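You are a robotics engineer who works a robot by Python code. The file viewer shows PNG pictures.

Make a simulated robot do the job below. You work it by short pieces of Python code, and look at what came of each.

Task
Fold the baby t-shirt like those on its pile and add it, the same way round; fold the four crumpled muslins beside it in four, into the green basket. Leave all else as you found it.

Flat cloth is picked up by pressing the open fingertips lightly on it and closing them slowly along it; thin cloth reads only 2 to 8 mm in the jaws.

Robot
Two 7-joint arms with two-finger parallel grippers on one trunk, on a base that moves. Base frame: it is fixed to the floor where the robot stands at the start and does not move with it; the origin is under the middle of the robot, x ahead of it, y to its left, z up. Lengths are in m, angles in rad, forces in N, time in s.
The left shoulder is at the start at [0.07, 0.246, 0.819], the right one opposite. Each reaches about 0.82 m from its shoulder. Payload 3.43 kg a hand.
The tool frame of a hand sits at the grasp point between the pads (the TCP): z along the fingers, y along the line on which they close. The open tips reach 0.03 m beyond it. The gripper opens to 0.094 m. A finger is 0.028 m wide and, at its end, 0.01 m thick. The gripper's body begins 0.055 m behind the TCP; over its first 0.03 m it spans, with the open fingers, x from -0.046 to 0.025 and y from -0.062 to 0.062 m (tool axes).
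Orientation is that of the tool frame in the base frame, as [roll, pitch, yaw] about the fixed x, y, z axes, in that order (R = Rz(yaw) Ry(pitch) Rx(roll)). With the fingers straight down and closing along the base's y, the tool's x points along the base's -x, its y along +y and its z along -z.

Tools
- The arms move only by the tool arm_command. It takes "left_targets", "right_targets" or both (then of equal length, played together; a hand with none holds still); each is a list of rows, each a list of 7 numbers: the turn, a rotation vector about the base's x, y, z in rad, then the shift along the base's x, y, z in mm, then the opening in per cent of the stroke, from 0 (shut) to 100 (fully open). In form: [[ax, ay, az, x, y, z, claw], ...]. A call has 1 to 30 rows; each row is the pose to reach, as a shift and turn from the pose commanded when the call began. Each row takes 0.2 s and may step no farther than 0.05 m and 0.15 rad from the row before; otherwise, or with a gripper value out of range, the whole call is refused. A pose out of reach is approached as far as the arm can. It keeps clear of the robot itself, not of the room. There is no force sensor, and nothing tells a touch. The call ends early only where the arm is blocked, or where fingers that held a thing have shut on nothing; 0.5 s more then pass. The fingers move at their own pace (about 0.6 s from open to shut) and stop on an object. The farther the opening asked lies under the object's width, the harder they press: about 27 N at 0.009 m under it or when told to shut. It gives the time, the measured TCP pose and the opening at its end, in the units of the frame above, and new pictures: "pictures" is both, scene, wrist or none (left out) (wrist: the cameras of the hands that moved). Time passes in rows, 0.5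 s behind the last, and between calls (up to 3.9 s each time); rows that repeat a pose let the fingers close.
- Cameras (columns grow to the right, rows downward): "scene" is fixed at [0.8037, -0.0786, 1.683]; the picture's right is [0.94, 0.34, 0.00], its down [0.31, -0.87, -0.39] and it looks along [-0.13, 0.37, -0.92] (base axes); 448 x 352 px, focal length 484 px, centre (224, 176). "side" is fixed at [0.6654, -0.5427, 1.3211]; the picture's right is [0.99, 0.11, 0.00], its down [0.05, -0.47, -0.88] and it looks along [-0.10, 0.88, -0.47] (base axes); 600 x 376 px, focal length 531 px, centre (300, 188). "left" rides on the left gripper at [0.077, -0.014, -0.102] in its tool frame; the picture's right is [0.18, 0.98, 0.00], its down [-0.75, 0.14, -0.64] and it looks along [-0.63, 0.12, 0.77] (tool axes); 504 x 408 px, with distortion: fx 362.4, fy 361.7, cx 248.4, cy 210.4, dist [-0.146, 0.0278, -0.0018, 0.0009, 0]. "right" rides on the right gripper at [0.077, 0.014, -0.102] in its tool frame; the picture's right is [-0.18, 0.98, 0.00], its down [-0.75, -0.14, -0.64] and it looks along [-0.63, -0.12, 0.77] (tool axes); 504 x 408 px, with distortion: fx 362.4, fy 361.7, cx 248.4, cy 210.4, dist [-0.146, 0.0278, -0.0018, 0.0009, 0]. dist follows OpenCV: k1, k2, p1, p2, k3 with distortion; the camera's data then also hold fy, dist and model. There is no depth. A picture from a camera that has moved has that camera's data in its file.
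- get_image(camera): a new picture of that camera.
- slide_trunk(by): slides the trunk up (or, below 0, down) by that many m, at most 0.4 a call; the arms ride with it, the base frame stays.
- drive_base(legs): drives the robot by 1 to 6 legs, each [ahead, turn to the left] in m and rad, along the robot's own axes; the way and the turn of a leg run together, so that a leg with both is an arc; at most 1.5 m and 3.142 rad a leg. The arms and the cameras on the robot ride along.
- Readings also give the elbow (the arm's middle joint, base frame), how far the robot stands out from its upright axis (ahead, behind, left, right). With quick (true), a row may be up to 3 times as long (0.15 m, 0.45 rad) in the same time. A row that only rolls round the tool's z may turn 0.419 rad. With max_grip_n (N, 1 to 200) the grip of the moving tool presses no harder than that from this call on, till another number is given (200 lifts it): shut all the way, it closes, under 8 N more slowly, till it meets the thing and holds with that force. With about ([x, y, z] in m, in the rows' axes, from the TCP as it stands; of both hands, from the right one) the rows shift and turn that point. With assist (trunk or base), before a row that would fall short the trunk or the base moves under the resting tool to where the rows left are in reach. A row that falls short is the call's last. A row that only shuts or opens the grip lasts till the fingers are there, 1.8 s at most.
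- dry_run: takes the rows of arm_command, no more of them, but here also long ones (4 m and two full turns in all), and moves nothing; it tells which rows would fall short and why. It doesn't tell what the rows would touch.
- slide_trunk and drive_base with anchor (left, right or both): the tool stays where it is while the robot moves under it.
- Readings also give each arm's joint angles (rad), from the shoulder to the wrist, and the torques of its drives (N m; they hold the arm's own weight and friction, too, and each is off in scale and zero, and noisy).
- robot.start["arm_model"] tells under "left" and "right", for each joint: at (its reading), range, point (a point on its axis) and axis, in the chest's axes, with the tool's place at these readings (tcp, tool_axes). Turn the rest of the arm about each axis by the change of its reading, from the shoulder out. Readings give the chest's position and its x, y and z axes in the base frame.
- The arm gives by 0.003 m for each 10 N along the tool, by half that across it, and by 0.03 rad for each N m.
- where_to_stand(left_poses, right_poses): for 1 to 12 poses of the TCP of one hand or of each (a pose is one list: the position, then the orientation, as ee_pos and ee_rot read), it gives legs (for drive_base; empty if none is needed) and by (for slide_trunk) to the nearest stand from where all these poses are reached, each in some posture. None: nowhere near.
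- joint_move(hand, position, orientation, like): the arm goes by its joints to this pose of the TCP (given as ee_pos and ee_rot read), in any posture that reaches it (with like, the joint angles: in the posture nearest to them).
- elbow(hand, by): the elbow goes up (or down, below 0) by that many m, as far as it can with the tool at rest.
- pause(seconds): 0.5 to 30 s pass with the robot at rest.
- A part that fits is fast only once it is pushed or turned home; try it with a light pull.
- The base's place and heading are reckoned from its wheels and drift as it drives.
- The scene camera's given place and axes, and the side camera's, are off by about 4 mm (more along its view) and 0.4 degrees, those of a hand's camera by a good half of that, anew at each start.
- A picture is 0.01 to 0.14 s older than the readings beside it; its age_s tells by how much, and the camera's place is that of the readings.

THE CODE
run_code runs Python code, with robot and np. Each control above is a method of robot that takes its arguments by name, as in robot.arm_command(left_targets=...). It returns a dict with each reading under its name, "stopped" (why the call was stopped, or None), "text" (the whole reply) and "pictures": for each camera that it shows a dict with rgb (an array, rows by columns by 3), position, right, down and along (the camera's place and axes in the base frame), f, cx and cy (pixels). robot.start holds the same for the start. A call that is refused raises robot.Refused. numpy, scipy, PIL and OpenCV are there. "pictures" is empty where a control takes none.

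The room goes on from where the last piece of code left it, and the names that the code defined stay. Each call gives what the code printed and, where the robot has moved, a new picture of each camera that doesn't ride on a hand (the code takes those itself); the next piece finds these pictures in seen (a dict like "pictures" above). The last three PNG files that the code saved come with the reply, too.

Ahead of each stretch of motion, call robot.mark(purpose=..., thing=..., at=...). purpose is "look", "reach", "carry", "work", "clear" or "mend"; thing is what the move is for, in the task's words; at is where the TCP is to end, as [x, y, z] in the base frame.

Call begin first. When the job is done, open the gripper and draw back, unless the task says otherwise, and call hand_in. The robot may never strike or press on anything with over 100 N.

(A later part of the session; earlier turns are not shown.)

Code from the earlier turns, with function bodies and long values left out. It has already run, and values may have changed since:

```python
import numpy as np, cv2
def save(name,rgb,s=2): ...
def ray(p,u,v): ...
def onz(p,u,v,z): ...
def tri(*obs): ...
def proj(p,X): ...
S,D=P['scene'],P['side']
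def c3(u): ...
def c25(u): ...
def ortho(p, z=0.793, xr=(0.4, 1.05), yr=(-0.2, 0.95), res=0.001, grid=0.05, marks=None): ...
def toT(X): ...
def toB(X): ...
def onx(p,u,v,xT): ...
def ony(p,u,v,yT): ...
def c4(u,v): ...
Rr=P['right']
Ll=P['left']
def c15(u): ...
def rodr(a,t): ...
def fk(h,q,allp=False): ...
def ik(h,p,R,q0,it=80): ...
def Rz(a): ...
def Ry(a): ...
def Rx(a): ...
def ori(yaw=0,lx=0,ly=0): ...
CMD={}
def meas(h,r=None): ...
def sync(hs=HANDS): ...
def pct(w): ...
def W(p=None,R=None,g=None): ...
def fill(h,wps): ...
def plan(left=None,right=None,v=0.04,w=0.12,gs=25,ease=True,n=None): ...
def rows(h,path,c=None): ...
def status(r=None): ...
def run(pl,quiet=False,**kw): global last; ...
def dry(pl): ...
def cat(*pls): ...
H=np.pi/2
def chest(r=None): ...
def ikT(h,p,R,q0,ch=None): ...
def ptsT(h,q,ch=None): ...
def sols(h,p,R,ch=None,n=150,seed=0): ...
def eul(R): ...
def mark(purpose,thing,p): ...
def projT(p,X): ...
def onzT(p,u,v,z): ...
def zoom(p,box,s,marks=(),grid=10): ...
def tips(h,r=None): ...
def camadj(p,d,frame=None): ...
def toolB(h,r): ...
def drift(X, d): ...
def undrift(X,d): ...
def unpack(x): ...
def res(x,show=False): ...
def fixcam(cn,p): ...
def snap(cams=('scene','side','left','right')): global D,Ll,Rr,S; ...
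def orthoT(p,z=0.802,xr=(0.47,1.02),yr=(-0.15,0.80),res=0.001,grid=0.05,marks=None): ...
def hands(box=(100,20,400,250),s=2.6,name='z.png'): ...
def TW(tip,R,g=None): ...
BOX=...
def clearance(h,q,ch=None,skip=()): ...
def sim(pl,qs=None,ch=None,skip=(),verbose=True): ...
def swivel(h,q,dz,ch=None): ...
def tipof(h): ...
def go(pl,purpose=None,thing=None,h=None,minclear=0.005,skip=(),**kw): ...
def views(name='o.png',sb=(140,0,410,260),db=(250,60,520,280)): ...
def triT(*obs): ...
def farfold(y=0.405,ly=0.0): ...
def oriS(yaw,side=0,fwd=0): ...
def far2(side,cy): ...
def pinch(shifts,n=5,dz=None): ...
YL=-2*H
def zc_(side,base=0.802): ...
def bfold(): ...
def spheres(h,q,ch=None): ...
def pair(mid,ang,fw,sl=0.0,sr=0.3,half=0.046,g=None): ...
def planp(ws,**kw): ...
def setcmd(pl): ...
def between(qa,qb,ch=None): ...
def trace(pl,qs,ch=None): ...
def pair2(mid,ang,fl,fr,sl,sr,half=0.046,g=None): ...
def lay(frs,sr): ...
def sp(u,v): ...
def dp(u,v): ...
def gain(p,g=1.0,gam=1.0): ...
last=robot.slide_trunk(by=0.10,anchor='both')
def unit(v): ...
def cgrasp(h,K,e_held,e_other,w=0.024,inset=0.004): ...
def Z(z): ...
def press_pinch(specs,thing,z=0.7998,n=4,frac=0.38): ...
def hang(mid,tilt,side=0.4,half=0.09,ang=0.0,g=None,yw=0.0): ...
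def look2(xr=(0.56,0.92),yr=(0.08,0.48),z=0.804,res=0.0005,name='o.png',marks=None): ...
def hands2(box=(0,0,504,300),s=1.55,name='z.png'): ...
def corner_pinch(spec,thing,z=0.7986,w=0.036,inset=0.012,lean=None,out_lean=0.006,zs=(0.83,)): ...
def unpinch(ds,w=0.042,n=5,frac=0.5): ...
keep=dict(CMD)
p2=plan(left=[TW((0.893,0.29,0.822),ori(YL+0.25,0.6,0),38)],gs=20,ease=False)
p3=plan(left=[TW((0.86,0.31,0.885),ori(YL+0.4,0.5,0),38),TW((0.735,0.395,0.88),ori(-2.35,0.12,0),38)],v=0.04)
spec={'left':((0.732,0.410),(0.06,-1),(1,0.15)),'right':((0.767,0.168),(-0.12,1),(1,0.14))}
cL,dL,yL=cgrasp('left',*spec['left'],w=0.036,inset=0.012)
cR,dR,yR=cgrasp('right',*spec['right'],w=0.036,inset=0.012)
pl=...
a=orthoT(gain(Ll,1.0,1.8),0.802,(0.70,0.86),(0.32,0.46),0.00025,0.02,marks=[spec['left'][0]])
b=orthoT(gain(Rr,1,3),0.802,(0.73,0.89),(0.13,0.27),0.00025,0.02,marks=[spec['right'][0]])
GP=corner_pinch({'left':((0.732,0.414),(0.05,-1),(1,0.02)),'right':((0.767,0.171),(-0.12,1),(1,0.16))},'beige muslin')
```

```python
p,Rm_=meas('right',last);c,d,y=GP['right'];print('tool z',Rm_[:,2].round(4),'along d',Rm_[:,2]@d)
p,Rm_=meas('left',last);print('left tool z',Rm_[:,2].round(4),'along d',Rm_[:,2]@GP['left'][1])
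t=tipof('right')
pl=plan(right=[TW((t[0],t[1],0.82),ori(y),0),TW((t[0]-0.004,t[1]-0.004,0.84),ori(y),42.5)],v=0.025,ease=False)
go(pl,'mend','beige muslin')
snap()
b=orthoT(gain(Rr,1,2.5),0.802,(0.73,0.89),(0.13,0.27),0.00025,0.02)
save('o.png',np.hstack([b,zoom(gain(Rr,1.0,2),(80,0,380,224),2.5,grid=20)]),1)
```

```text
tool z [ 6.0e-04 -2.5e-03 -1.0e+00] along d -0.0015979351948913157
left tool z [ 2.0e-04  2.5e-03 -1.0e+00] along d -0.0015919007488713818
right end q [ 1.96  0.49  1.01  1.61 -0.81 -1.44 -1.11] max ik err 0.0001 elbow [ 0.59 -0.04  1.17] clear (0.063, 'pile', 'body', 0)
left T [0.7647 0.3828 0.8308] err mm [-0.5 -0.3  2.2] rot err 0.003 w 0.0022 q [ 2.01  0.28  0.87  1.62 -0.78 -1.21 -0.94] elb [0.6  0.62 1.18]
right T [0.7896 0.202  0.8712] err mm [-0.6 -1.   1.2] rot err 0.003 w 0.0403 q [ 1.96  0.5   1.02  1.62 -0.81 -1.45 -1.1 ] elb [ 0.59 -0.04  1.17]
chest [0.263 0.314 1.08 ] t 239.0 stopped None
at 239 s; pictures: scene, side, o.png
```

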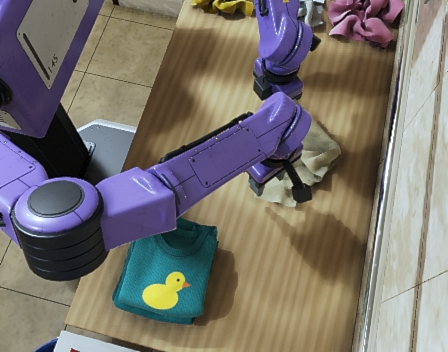

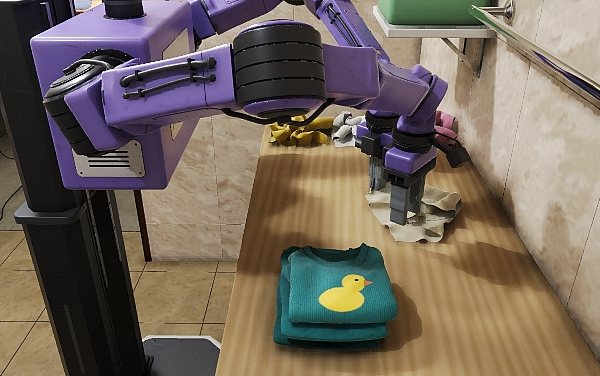

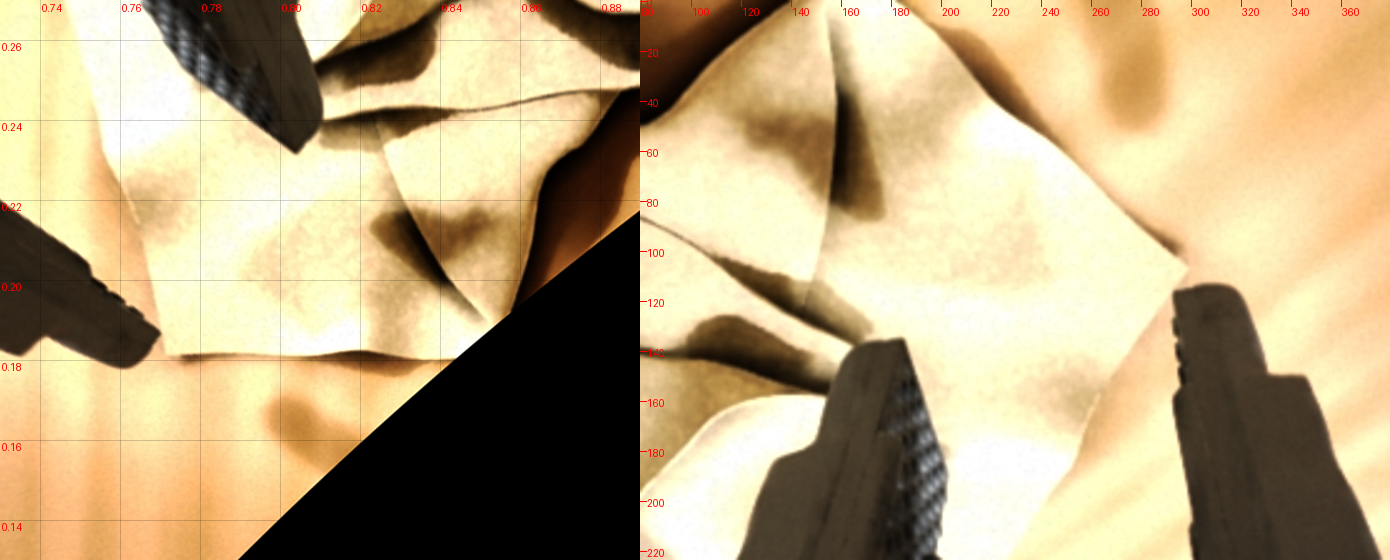

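```python
GP.update(corner_pinch({'right':((0.772,0.181),(-0.2,1),(1,0.0))},'beige muslin',z=0.7976,w=0.041,inset=0.012,zs=(0.825,)))
snap();hands2()
```

```text
right end q [ 1.86  0.41  1.01  1.51 -0.86 -1.38 -1.09] max ik err 0.0 elbow [ 0.61 -0.02  1.14] clear (0.057, 'pile', 'body', 2)
left T [0.7639 0.3828 0.8308] err mm [-1.2 -0.3  2.2] rot err 0.006 w 0.0022 q [ 2.01  0.28  0.87  1.62 -0.78 -1.21 -0.94] elb [0.6  0.62 1.18]
right T [0.8024 0.2187 0.8319] err mm [-1.2 -0.9  4.3] rot err 0.005 w 0.0019 q [ 1.87  0.41  1.    1.52 -0.85 -1.37 -1.1 ] elb [ 0.6  -0.02  1.15]
chest [0.262 0.314 1.08 ] t 241.4 stopped None
at 241 s; pictures: scene, side, z.png
```

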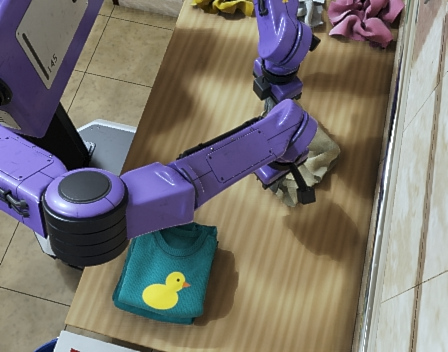

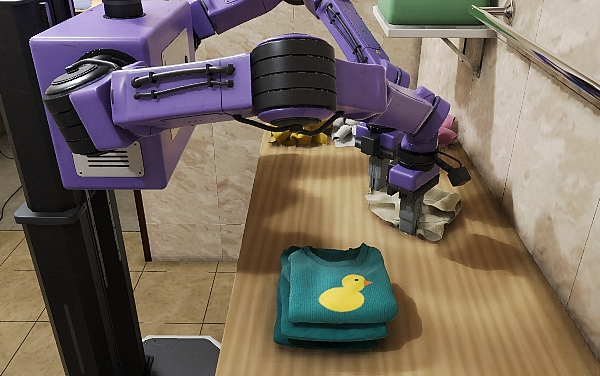

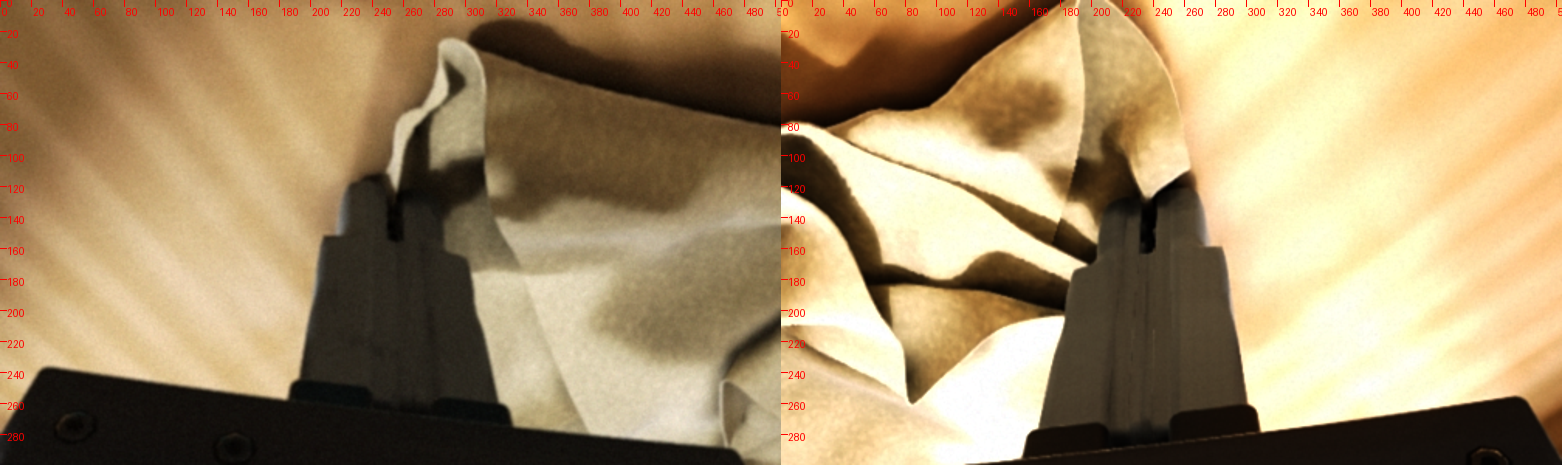

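```python
def hang2(mid,tilt,sl,sr,half=0.097,ang=0.0,g=None,yw=0.0):
    return hang(mid,tilt,sl,half,ang,g,yw)[0],hang(mid,tilt,sr,half,ang,g,yw)[1]
def camview(h,wp,pts):
    p,R,g=wp;s=1 if h=='right' else -1
    c=p+R@np.array([0.077,0.014*s,-0.102]);r=R@np.array([-0.18*s,0.98,0]);dn=R@np.array([-0.75,-0.14*s,-0.64]);al=R@np.array([-0.63,-0.12*s,0.77])
    out=[]
    for q in pts:
        v=np.array(q)-c;x,y=v@r/(v@al),v@dn/(v@al);k=1-0.146*(x*x+y*y)+0.0278*(x*x+y*y)**2
        out.append((int(248+362*x*k),int(210+362*y*k)))
    return c.round(3),out
pts=[(0.79,0.555,1.1),(0.79,0.555,1.2),(0.79,0.555,1.25),(0.99,0.555,1.2)]
for tilt,sr in ((0.4,0.8),(0.4,0.95),(0.6,0.9),(0.6,1.05)):
    wp=hang2((0.675,0.27,1.062),tilt,0.42,sr,0.096,g=0)
    print(tilt,sr,camview('right',wp[1],pts))
    ws=[hang((0.775,0.297,0.87),0.2,0.1,0.09,ang=0.15,g=0,yw=0.6),hang2((0.725,0.283,0.975),0.35,0.27,0.5,0.095,ang=0.05,g=0,yw=0.3),wp]
    pl=planp(ws,v=0.035);sim(pl);print(robot.dry_run(**{h+'_targets':rows(h,x) for h,x in pl.items()})['text'])
```

```text
0.4 0.8 (array([0.648, 0.026, 1.09 ]), [(200, 214), (183, 277), (174, 309), (71, 241)])
left end q [ 2.77  0.75  0.93  2.22 -0.67 -0.98 -0.22] max ik err 0.0 elbow [0.43 0.74 1.29] clear (0.028, 'shelf', 'fore', 0)
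right end q [ 2.41  1.45  1.14  2.3  -0.62 -1.15 -0.61] max ik err 0.0 elbow [ 0.39 -0.22  1.12] clear (0.065, 'pile', 'body', 1)
between arms (0.051, 'body', 'body', 0)
every row is in reach
0.4 0.95 (array([0.657, 0.022, 1.07 ]), [(195, 177), (180, 240), (173, 270), (67, 207)])
left end q [ 2.77  0.75  0.93  2.22 -0.67 -0.98 -0.22] max ik err 0.0 elbow [0.43 0.74 1.29] clear (0.028, 'shelf', 'fore', 0)
right end q [ 2.32  1.51  1.14  2.28 -0.5  -1.07 -0.82] max ik err 0.0 elbow [ 0.38 -0.22  1.1 ] clear (0.065, 'pile', 'body', 1)
between arms (0.051, 'body', 'body', 0)
every row is in reach
0.6 0.9 (array([0.651, 0.023, 1.072]), [(197, 173), (170, 232), (157, 260), (66, 177)])
left end q [ 2.87  0.76  0.87  2.36 -0.97 -0.82 -0.09] max ik err 0.0 elbow [0.4  0.75 1.29] clear (0.028, 'shelf', 'fore', 0)
right end q [ 2.34  1.59  1.15  2.39 -0.71 -0.97 -0.86] max ik err 0.0 elbow [ 0.36 -0.22  1.09] clear (0.065, 'pile', 'body', 1)
between arms (0.052, 'body', 'body', 0)
every row is in reach
0.6 1.05 (array([0.664, 0.021, 1.053]), [(190, 135), (165, 195), (153, 223), (57, 142)])
left end q [ 2.87  0.76  0.87  2.36 -0.97 -0.82 -0.09] max ik err 0.0 elbow [0.4  0.75 1.29] clear (0.028, 'shelf', 'fore', 0)
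right end q [ 2.26  1.61  1.14  2.34 -0.51 -0.92 -1.14] max ik err 0.0 elbow [ 0.36 -0.22  1.08] clear (0.065, 'pile', 'body', 1)
between arms (0.052, 'body', 'body', 0)
every row is in reach
at 241 s; pictures: scene, side
```

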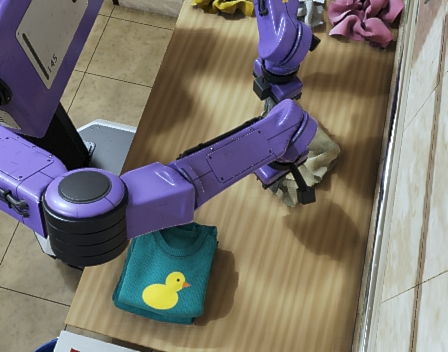

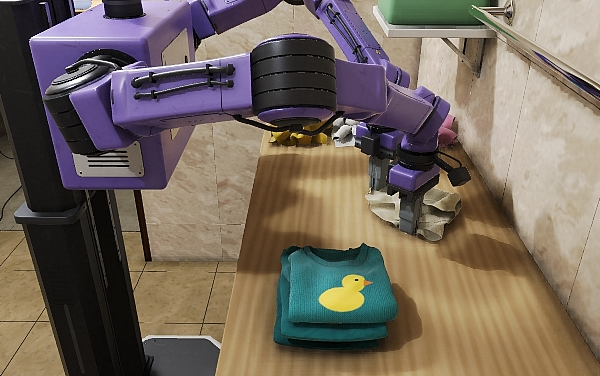

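```python
ws=[hang((0.775,0.297,0.87),0.2,0.1,0.09,ang=0.15,g=0,yw=0.6),hang2((0.725,0.283,0.975),0.35,0.27,0.48,0.094,ang=0.05,g=0,yw=0.3),hang2((0.675,0.27,1.062),0.4,0.42,0.85,0.096,g=0)]
go(planp(ws,v=0.035),'work','beige muslin')
snap();views('o.png');save('z.png',zoom(gain(Rr,1,1.2),(0,80,340,320),4,grid=20),1)
```

```text
left end q [ 2.77  0.75  0.93  2.22 -0.67 -0.98 -0.22] max ik err 0.0 elbow [0.43 0.74 1.29] clear (0.028, 'shelf', 'fore', 0)
right end q [ 2.38  1.47  1.13  2.3  -0.58 -1.12 -0.68] max ik err 0.0 elbow [ 0.38 -0.22  1.11] clear (0.064, 'pile', 'body', 1)
between arms (0.052, 'body', 'body', 0)
left T [0.664  0.3779 1.0878] err mm [-0.3 -0.3  0.6] rot err 0.002 w 0.0022 q [ 2.71  0.78  1.    2.22 -0.7  -1.03 -0.17] elb [0.43 0.75 1.27]
right T [0.667  0.1507 1.0813] err mm [-0.3 -0.7  1.1] rot err 0.006 w 0.0019 q [ 2.39  1.48  1.13  2.3  -0.57 -1.13 -0.68] elb [ 0.38 -0.22  1.11]
chest [0.263 0.314 1.079] t 244.6 stopped None
at 245 s; pictures: scene, side, o.png, z.png
```

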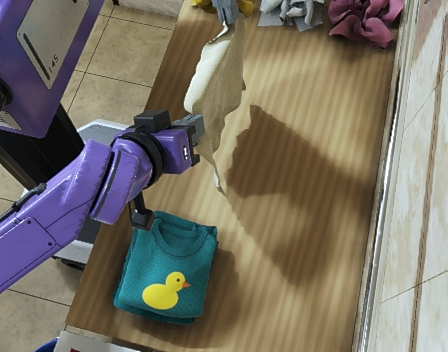

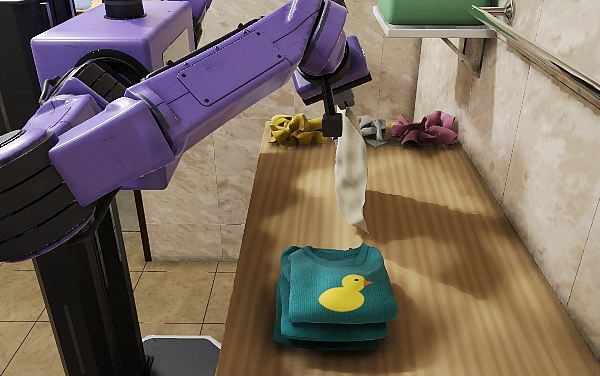

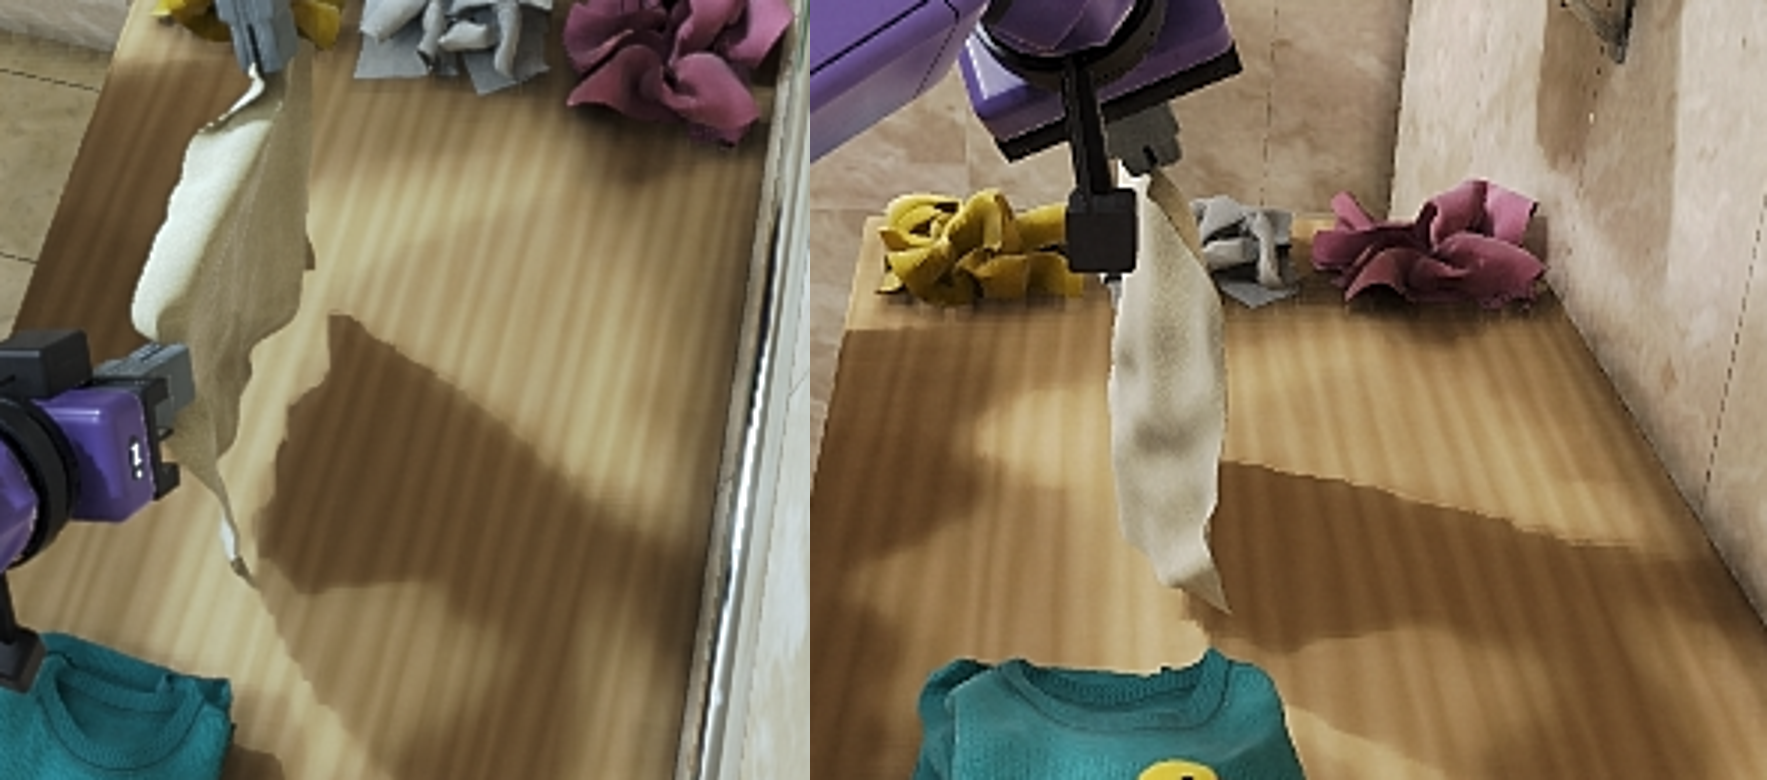

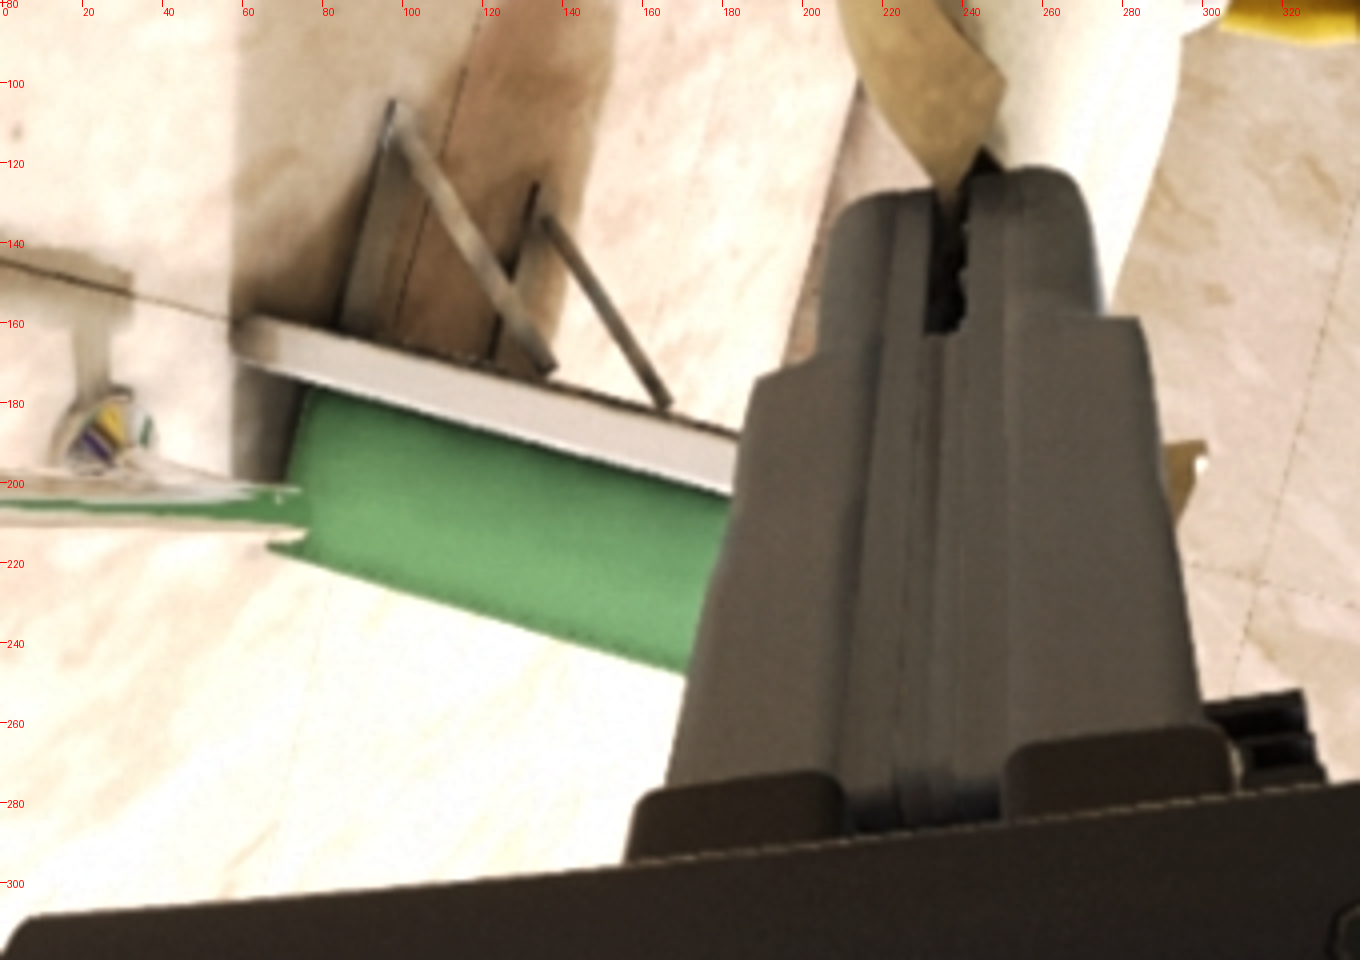

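```python
def rayT(cam,u,v):
    o=toT(cam['position']);a=onzT(cam,u,v,o[2]-1.0);d=a-o
    al=toT(np.array(cam['position'])+np.array(cam['along']))-o
    if d@al<0:d=-d
    return o,d/np.linalg.norm(d)
def onyT(cam,u,v,y):
    o,d=rayT(cam,u,v);return o+d*(y-o[1])/d[1]
for uv in ((66,216),(171,248),(120,232),(77,177),(70,200),(58,169),(62,158),(182,203),(184,188)):
    print(uv,[onyT(Rr,*uv,y).round(3) for y in (0.5,0.53,0.55)])
save('o.png',zoom(gain(D,1.2,1),(360,0,530,70),8,grid=10),1)
for uv in ((377,0),(386,22),(392,24),(470,24),(483,20),(487,3)):
    print(uv,[onyT(D,*uv,y).round(3) for y in (0.53,0.55)],onzT(D,*uv,1.098).round(3))
```

```text
(66, 216) [array([0.962, 0.5  , 1.168]), array([0.982, 0.53 , 1.173]), array([0.995, 0.55 , 1.176])]
(171, 248) [array([0.795, 0.5  , 1.168]), array([0.804, 0.53 , 1.174]), array([0.81 , 0.55 , 1.177])]
(120, 232) [array([0.873, 0.5  , 1.167]), array([0.887, 0.53 , 1.172]), array([0.896, 0.55 , 1.176])]
(77, 177) [array([0.959, 0.5  , 1.108]), array([0.979, 0.53 , 1.11 ]), array([0.992, 0.55 , 1.111])]
(70, 200) [array([0.962, 0.5  , 1.143]), array([0.982, 0.53 , 1.147]), array([0.995, 0.55 , 1.15 ])]
(58, 169) [array([0.994, 0.5  , 1.104]), array([1.016, 0.53 , 1.106]), array([1.03 , 0.55 , 1.107])]
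(62, 158) [array([0.992, 0.5  , 1.087]), array([1.014, 0.53 , 1.087]), array([1.028, 0.55 , 1.088])]
(182, 203) [array([0.795, 0.5  , 1.105]), array([0.804, 0.53 , 1.106]), array([0.811, 0.55 , 1.107])]
(184, 188) [array([0.798, 0.5  , 1.085]), array([0.807, 0.53 , 1.085]), array([0.813, 0.55 , 1.085])]
(377, 0) [array([0.757, 0.53 , 1.149]), array([0.76 , 0.55 , 1.146])] [0.8   0.868 1.098]
(386, 22) [array([0.779, 0.53 , 1.106]), array([0.782, 0.55 , 1.102])] [0.785 0.574 1.098]
(392, 24) [array([0.791, 0.53 , 1.102]), array([0.794, 0.55 , 1.098])] [0.795 0.552 1.098]
(470, 24) [array([0.951, 0.53 , 1.103]), array([0.957, 0.55 , 1.099])] [0.958 0.554 1.098]
(483, 20) [array([0.976, 0.53 , 1.111]), array([0.983, 0.55 , 1.107])] [0.998 0.598 1.098]
(487, 3) [array([0.979, 0.53 , 1.144]), array([0.985, 0.55 , 1.141])] [1.074 0.823 1.098]
at 245 s; pictures: o.png
```

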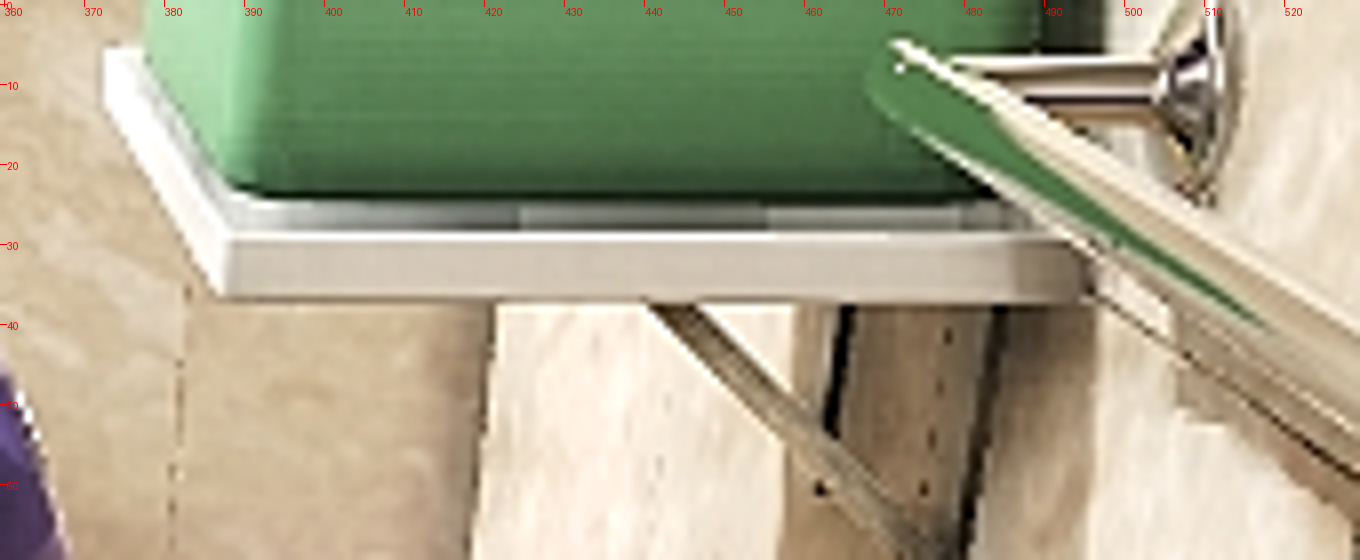

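```python
BOX['shelf']=((0.779,0.499,1.083),(1.0,0.785,1.104));BOX['basket']=((0.775,0.52,1.104),(1.0,0.785,1.176))
ws=[hang2((0.675,0.278,1.042),0.4,0.42,0.65,0.097,g=0),hang((0.732,0.282,1.022),0.46,0.42,0.098,g=0),hang((0.79,0.282,0.965),0.55,0.3,0.099,g=0,yw=0.08),hang((0.845,0.283,0.892),0.6,0.2,0.099,g=0,yw=0.2)]
go(planp(ws,v=0.028),'work','beige muslin')
snap();views('o.png');look2(name='p.png')
```

```text
left end q [ 2.29  0.39  0.73  1.89 -1.54 -0.67 -0.11] max ik err 0.0 elbow [0.55 0.65 1.24] clear (0.035, 'shelf', 'wrist', 11)
right end q [ 2.1   0.79  0.94  1.98 -1.62 -0.93 -0.25] max ik err 0.0 elbow [ 0.54 -0.12  1.18] clear (0.056, 'pile', 'body', 11)
between arms (0.132, 'box', 'box', 11)
left T [0.8278 0.3873 0.9168] err mm [-0.6 -0.7  0.5] rot err 0.004 w 0.0022 q [ 2.28  0.39  0.74  1.89 -1.54 -0.68 -0.11] elb [0.55 0.66 1.24]
right T [0.8275 0.1783 0.9171] err mm [-0.9  0.3  0.8] rot err 0.005 w 0.0019 q [ 2.09  0.8   0.96  1.98 -1.62 -0.94 -0.25] elb [ 0.54 -0.12  1.17]
chest [0.262 0.314 1.08 ] t 250.3 stopped None
at 250 s; pictures: scene, side, o.png, p.png
```

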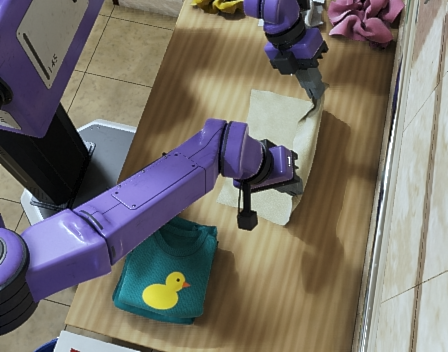

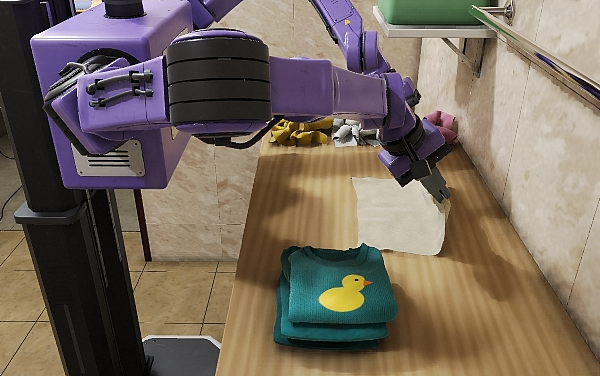

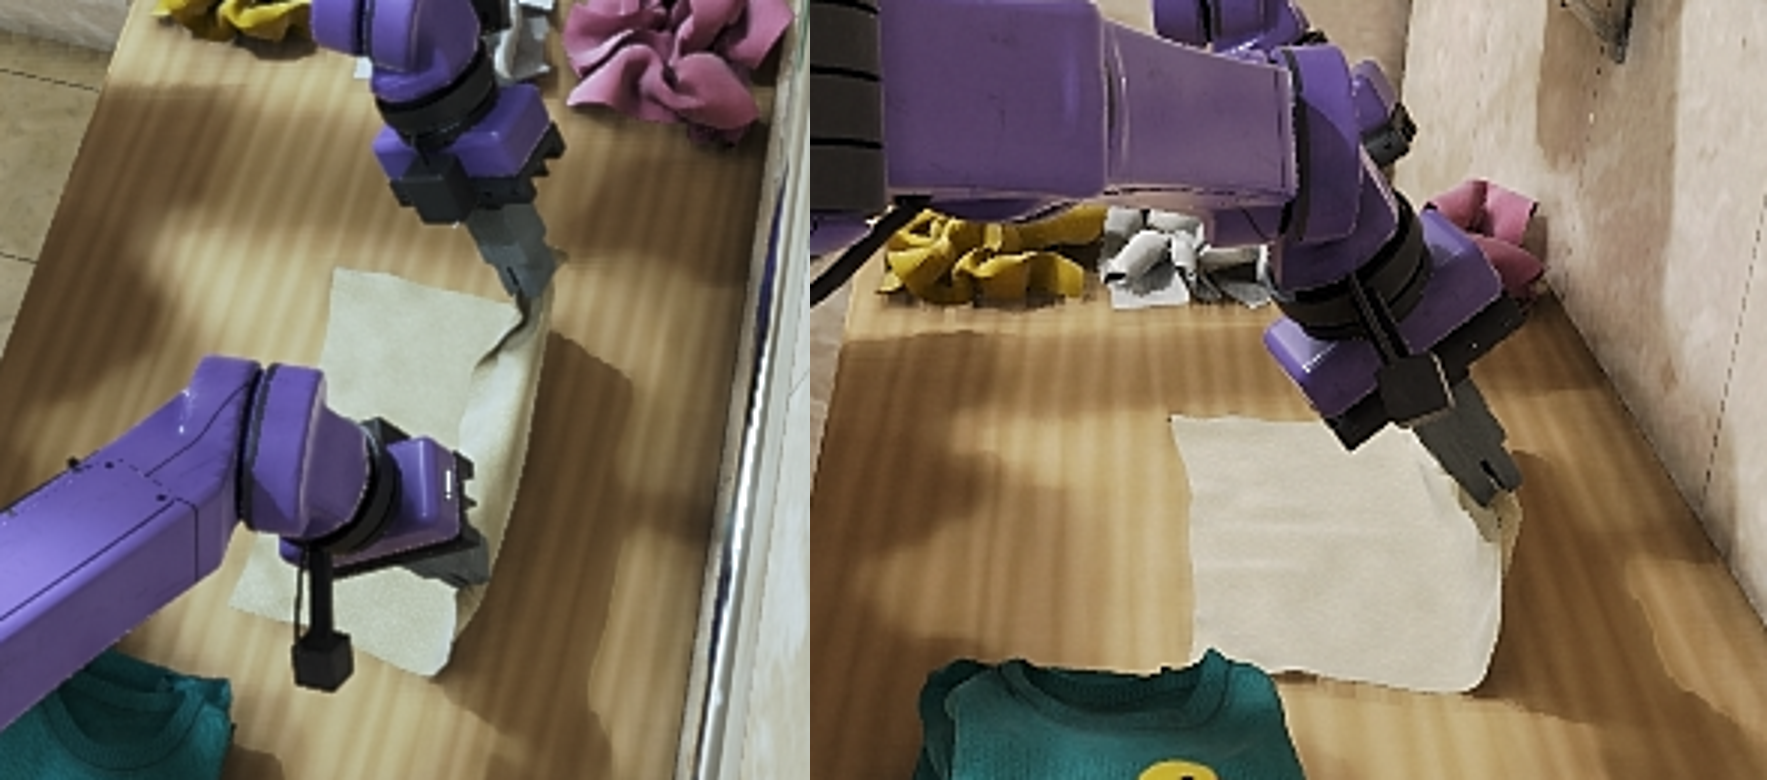

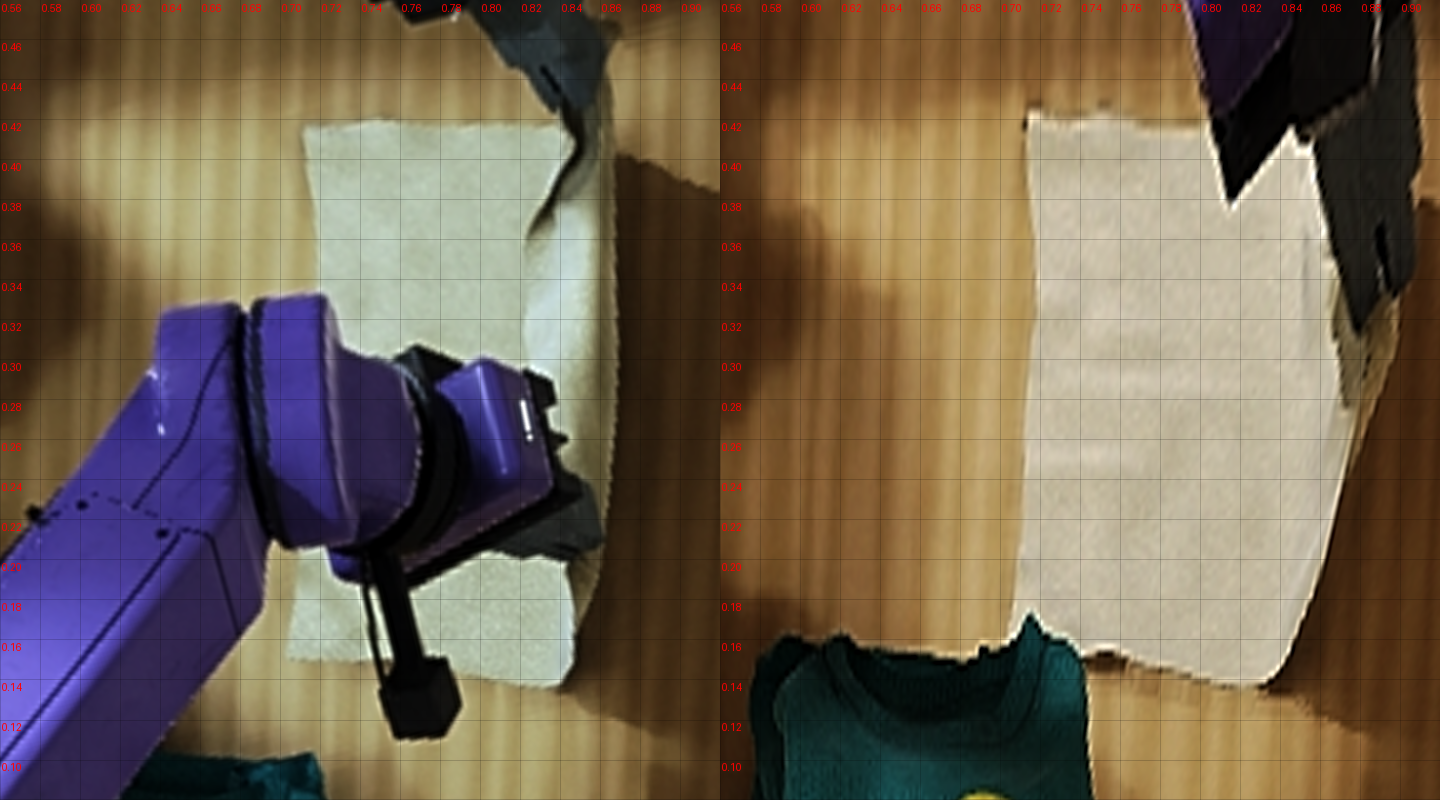

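```python
def foldback(FL,FR,thing,upto=0.822):
    FL=np.array(list(FL)+[0.]);FR=np.array(list(FR)+[0.]);mid=(FL+FR)/2;u=FL-FR;half=np.linalg.norm(u)/2;ang=np.arctan2(-u[0],u[1]);f=Rz(ang)@np.array([1.,0,0])
    ws=[hang(mid+0.074*f+Z(0.873),0.42,0.14,half-0.002,ang=ang,g=0,yw=0.35),hang(mid+0.039*f+Z(0.843),0.17,0.05,half-0.001,ang=ang,g=0,yw=0.6),hang(mid+0.013*f+Z(upto),-0.03,0.0,half,ang=ang,g=0,yw=0.75)]
    go(planp(ws,v=0.022),'work',thing);return ang
FL,FR=(0.744,0.387),(0.738,0.183)
ang=foldback(FL,FR,'beige muslin')
snap();look2(name='p.png');hands2()
```

```text
left end q [ 2.04  0.31  0.89  1.64 -0.72 -1.28 -0.97] max ik err 0.0 elbow [0.59 0.63 1.19] clear (0.023, 'shelf', 'fore', 7)
right end q [ 1.98  0.6   0.97  1.78 -0.87 -1.39 -0.87] max ik err 0.0 elbow [ 0.58 -0.07  1.17] clear (0.036, 'pile', 'body', 7)
between arms (0.079, 'body', 'body', 7)
left T [0.7574 0.3853 0.8529] err mm [-0.4 -1.3  0.9] rot err 0.003 w 0.0022 q [ 2.05  0.31  0.89  1.64 -0.71 -1.27 -0.97] elb [0.59 0.63 1.19]
right T [0.7513 0.1827 0.8524] err mm [-0.6  0.1  0.4] rot err 0.008 w 0.0019 q [ 1.97  0.61  0.99  1.79 -0.87 -1.41 -0.86] elb [ 0.58 -0.07  1.16]
chest [0.263 0.314 1.08 ] t 256.4 stopped None
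at 256 s; pictures: scene, side, p.png, z.png
```

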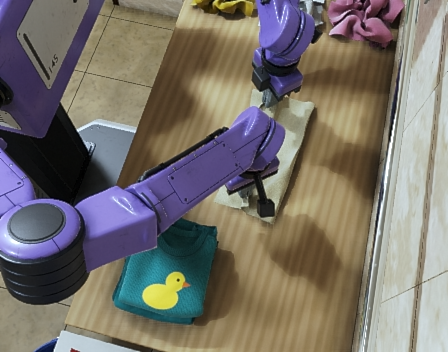

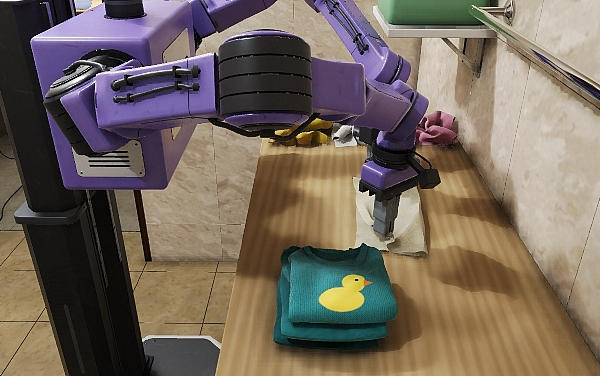

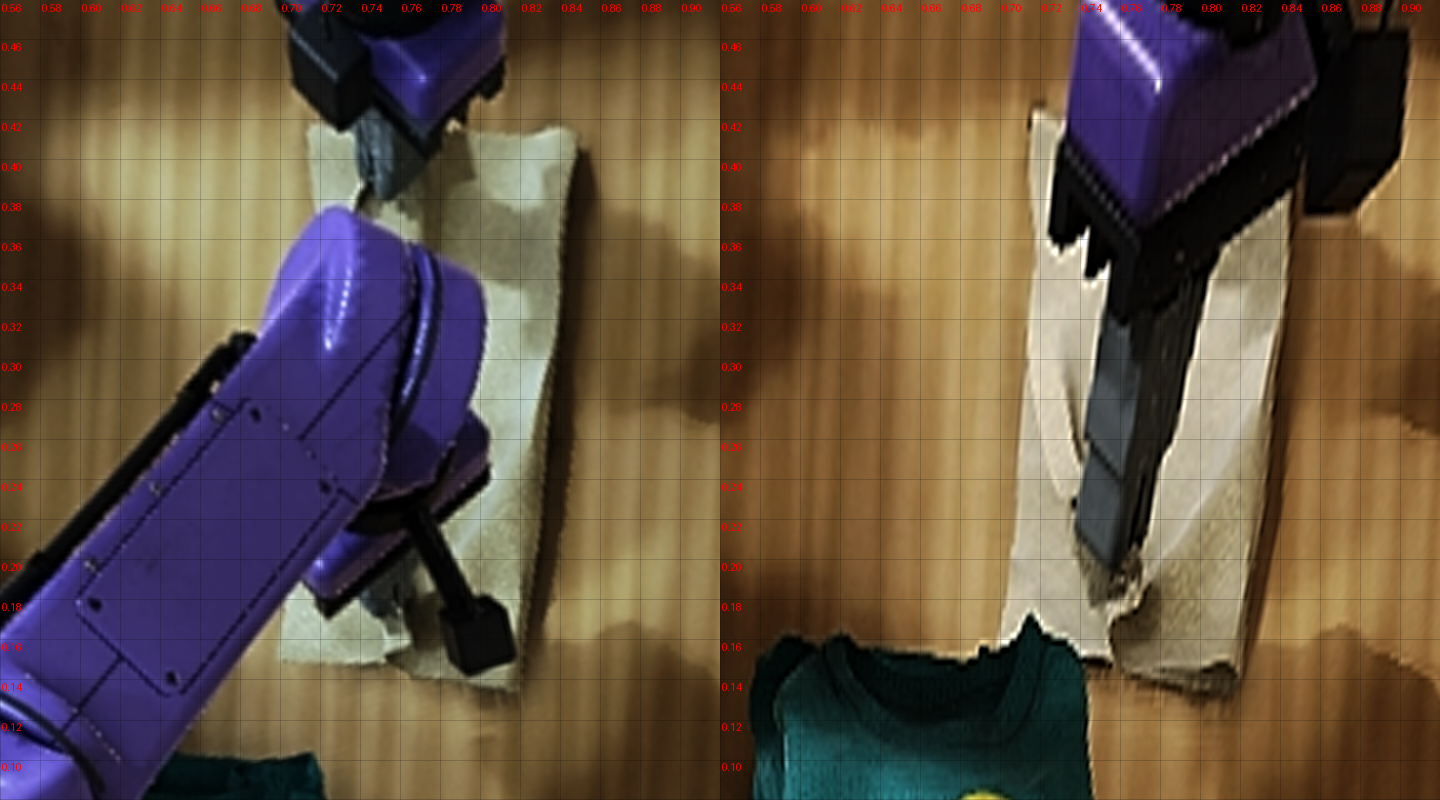

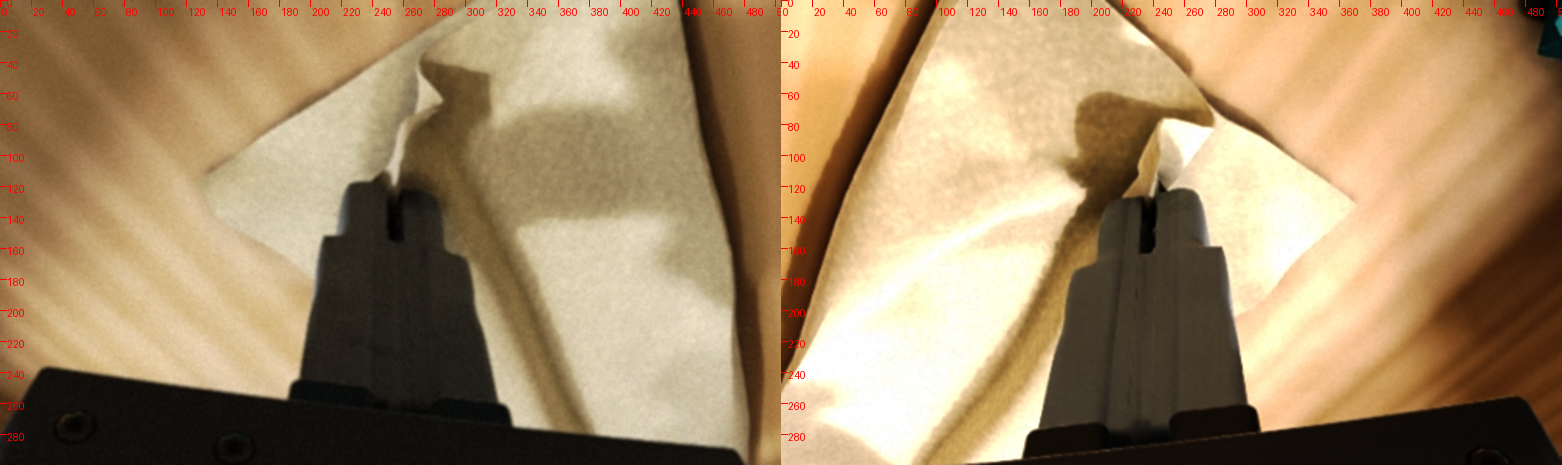

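```python
def setdown(FL,FR,ang,thing,wl=0.042,wr=0.042,zl=0.801,zr=0.8015,after=None):
    Zr=Rz(ang);dL=Zr@unit([0.72,-0.69,0]);dR=Zr@unit([0.71,0.70,0]);f=Zr@np.array([1.,0,0])
    RL=Zr@ori(-H-0.76,-0.004,0.004);RR=Zr@ori(H+0.77,-0.004,-0.004)
    FL=np.array(list(FL)+[0.]);FR=np.array(list(FR)+[0.])
    p1=plan(left=[TW(FL+0.003*f+Z(0.809),RL,0),TW(FL+Z(zl),RL,0)],right=[TW(FR+0.003*f+Z(0.809),RR,0),TW(FR+Z(zr),RR,0)],v=0.009,ease=False)
    keep=dict(CMD);setcmd(p1)
    p2=unpinch({'left':dL},w=wl);p2.update(unpinch({'right':dR},w=wr));setcmd(p2)
    tl,tr=tipof('left'),tipof('right')
    a=after or ([TW(tl+[0,-0.01,0.07],Zr@ori(-H-0.85,0.1,0))],[TW(tr+[-0.005,0.0,0.07],Zr@ori(H+0.6,0.1,0))])
    p3=plan(left=[TW(tl+Z(0.015),RL)]+a[0],right=[TW(tr+Z(0.015),RR)]+a[1],v=0.03,ease=False)
    CMD.update(keep)
    go(cat(p1,p2,p3),'work',thing)
setdown(FL,FR,ang,'beige muslin',wl=0.04,wr=0.044)
snap();views('o.png');look2(name='p.png');hands2()
```

```text
left end q [ 2.23  0.4   0.9   1.89 -0.82 -1.22 -0.92] max ik err 0.0001 elbow [0.56 0.66 1.23] clear (0.029, 'shelf', 'fore', 0)
right end q [ 2.18  0.74  0.94  2.06 -0.95 -1.39 -0.57] max ik err 0.0001 elbow [ 0.54 -0.11  1.2 ] clear (0.012, 'pile', 'body', 7)
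between arms (0.077, 'body', 'body', 1)
left T [0.7266 0.3909 0.9015] err mm [-0.4 -0.5  0.6] rot err 0.002 w 0.0397 q [ 2.22  0.41  0.91  1.89 -0.83 -1.24 -0.91] elb [0.56 0.66 1.23]
right T [0.7133 0.1672 0.9014] err mm [-0.5 -0.9  0. ] rot err 0.004 w 0.0442 q [ 2.19  0.74  0.93  2.07 -0.95 -1.38 -0.58] elb [ 0.53 -0.11  1.2 ]
chest [0.263 0.314 1.08 ] t 264.3 stopped None
at 264 s; pictures: scene, side, o.png, p.png, z.png
```

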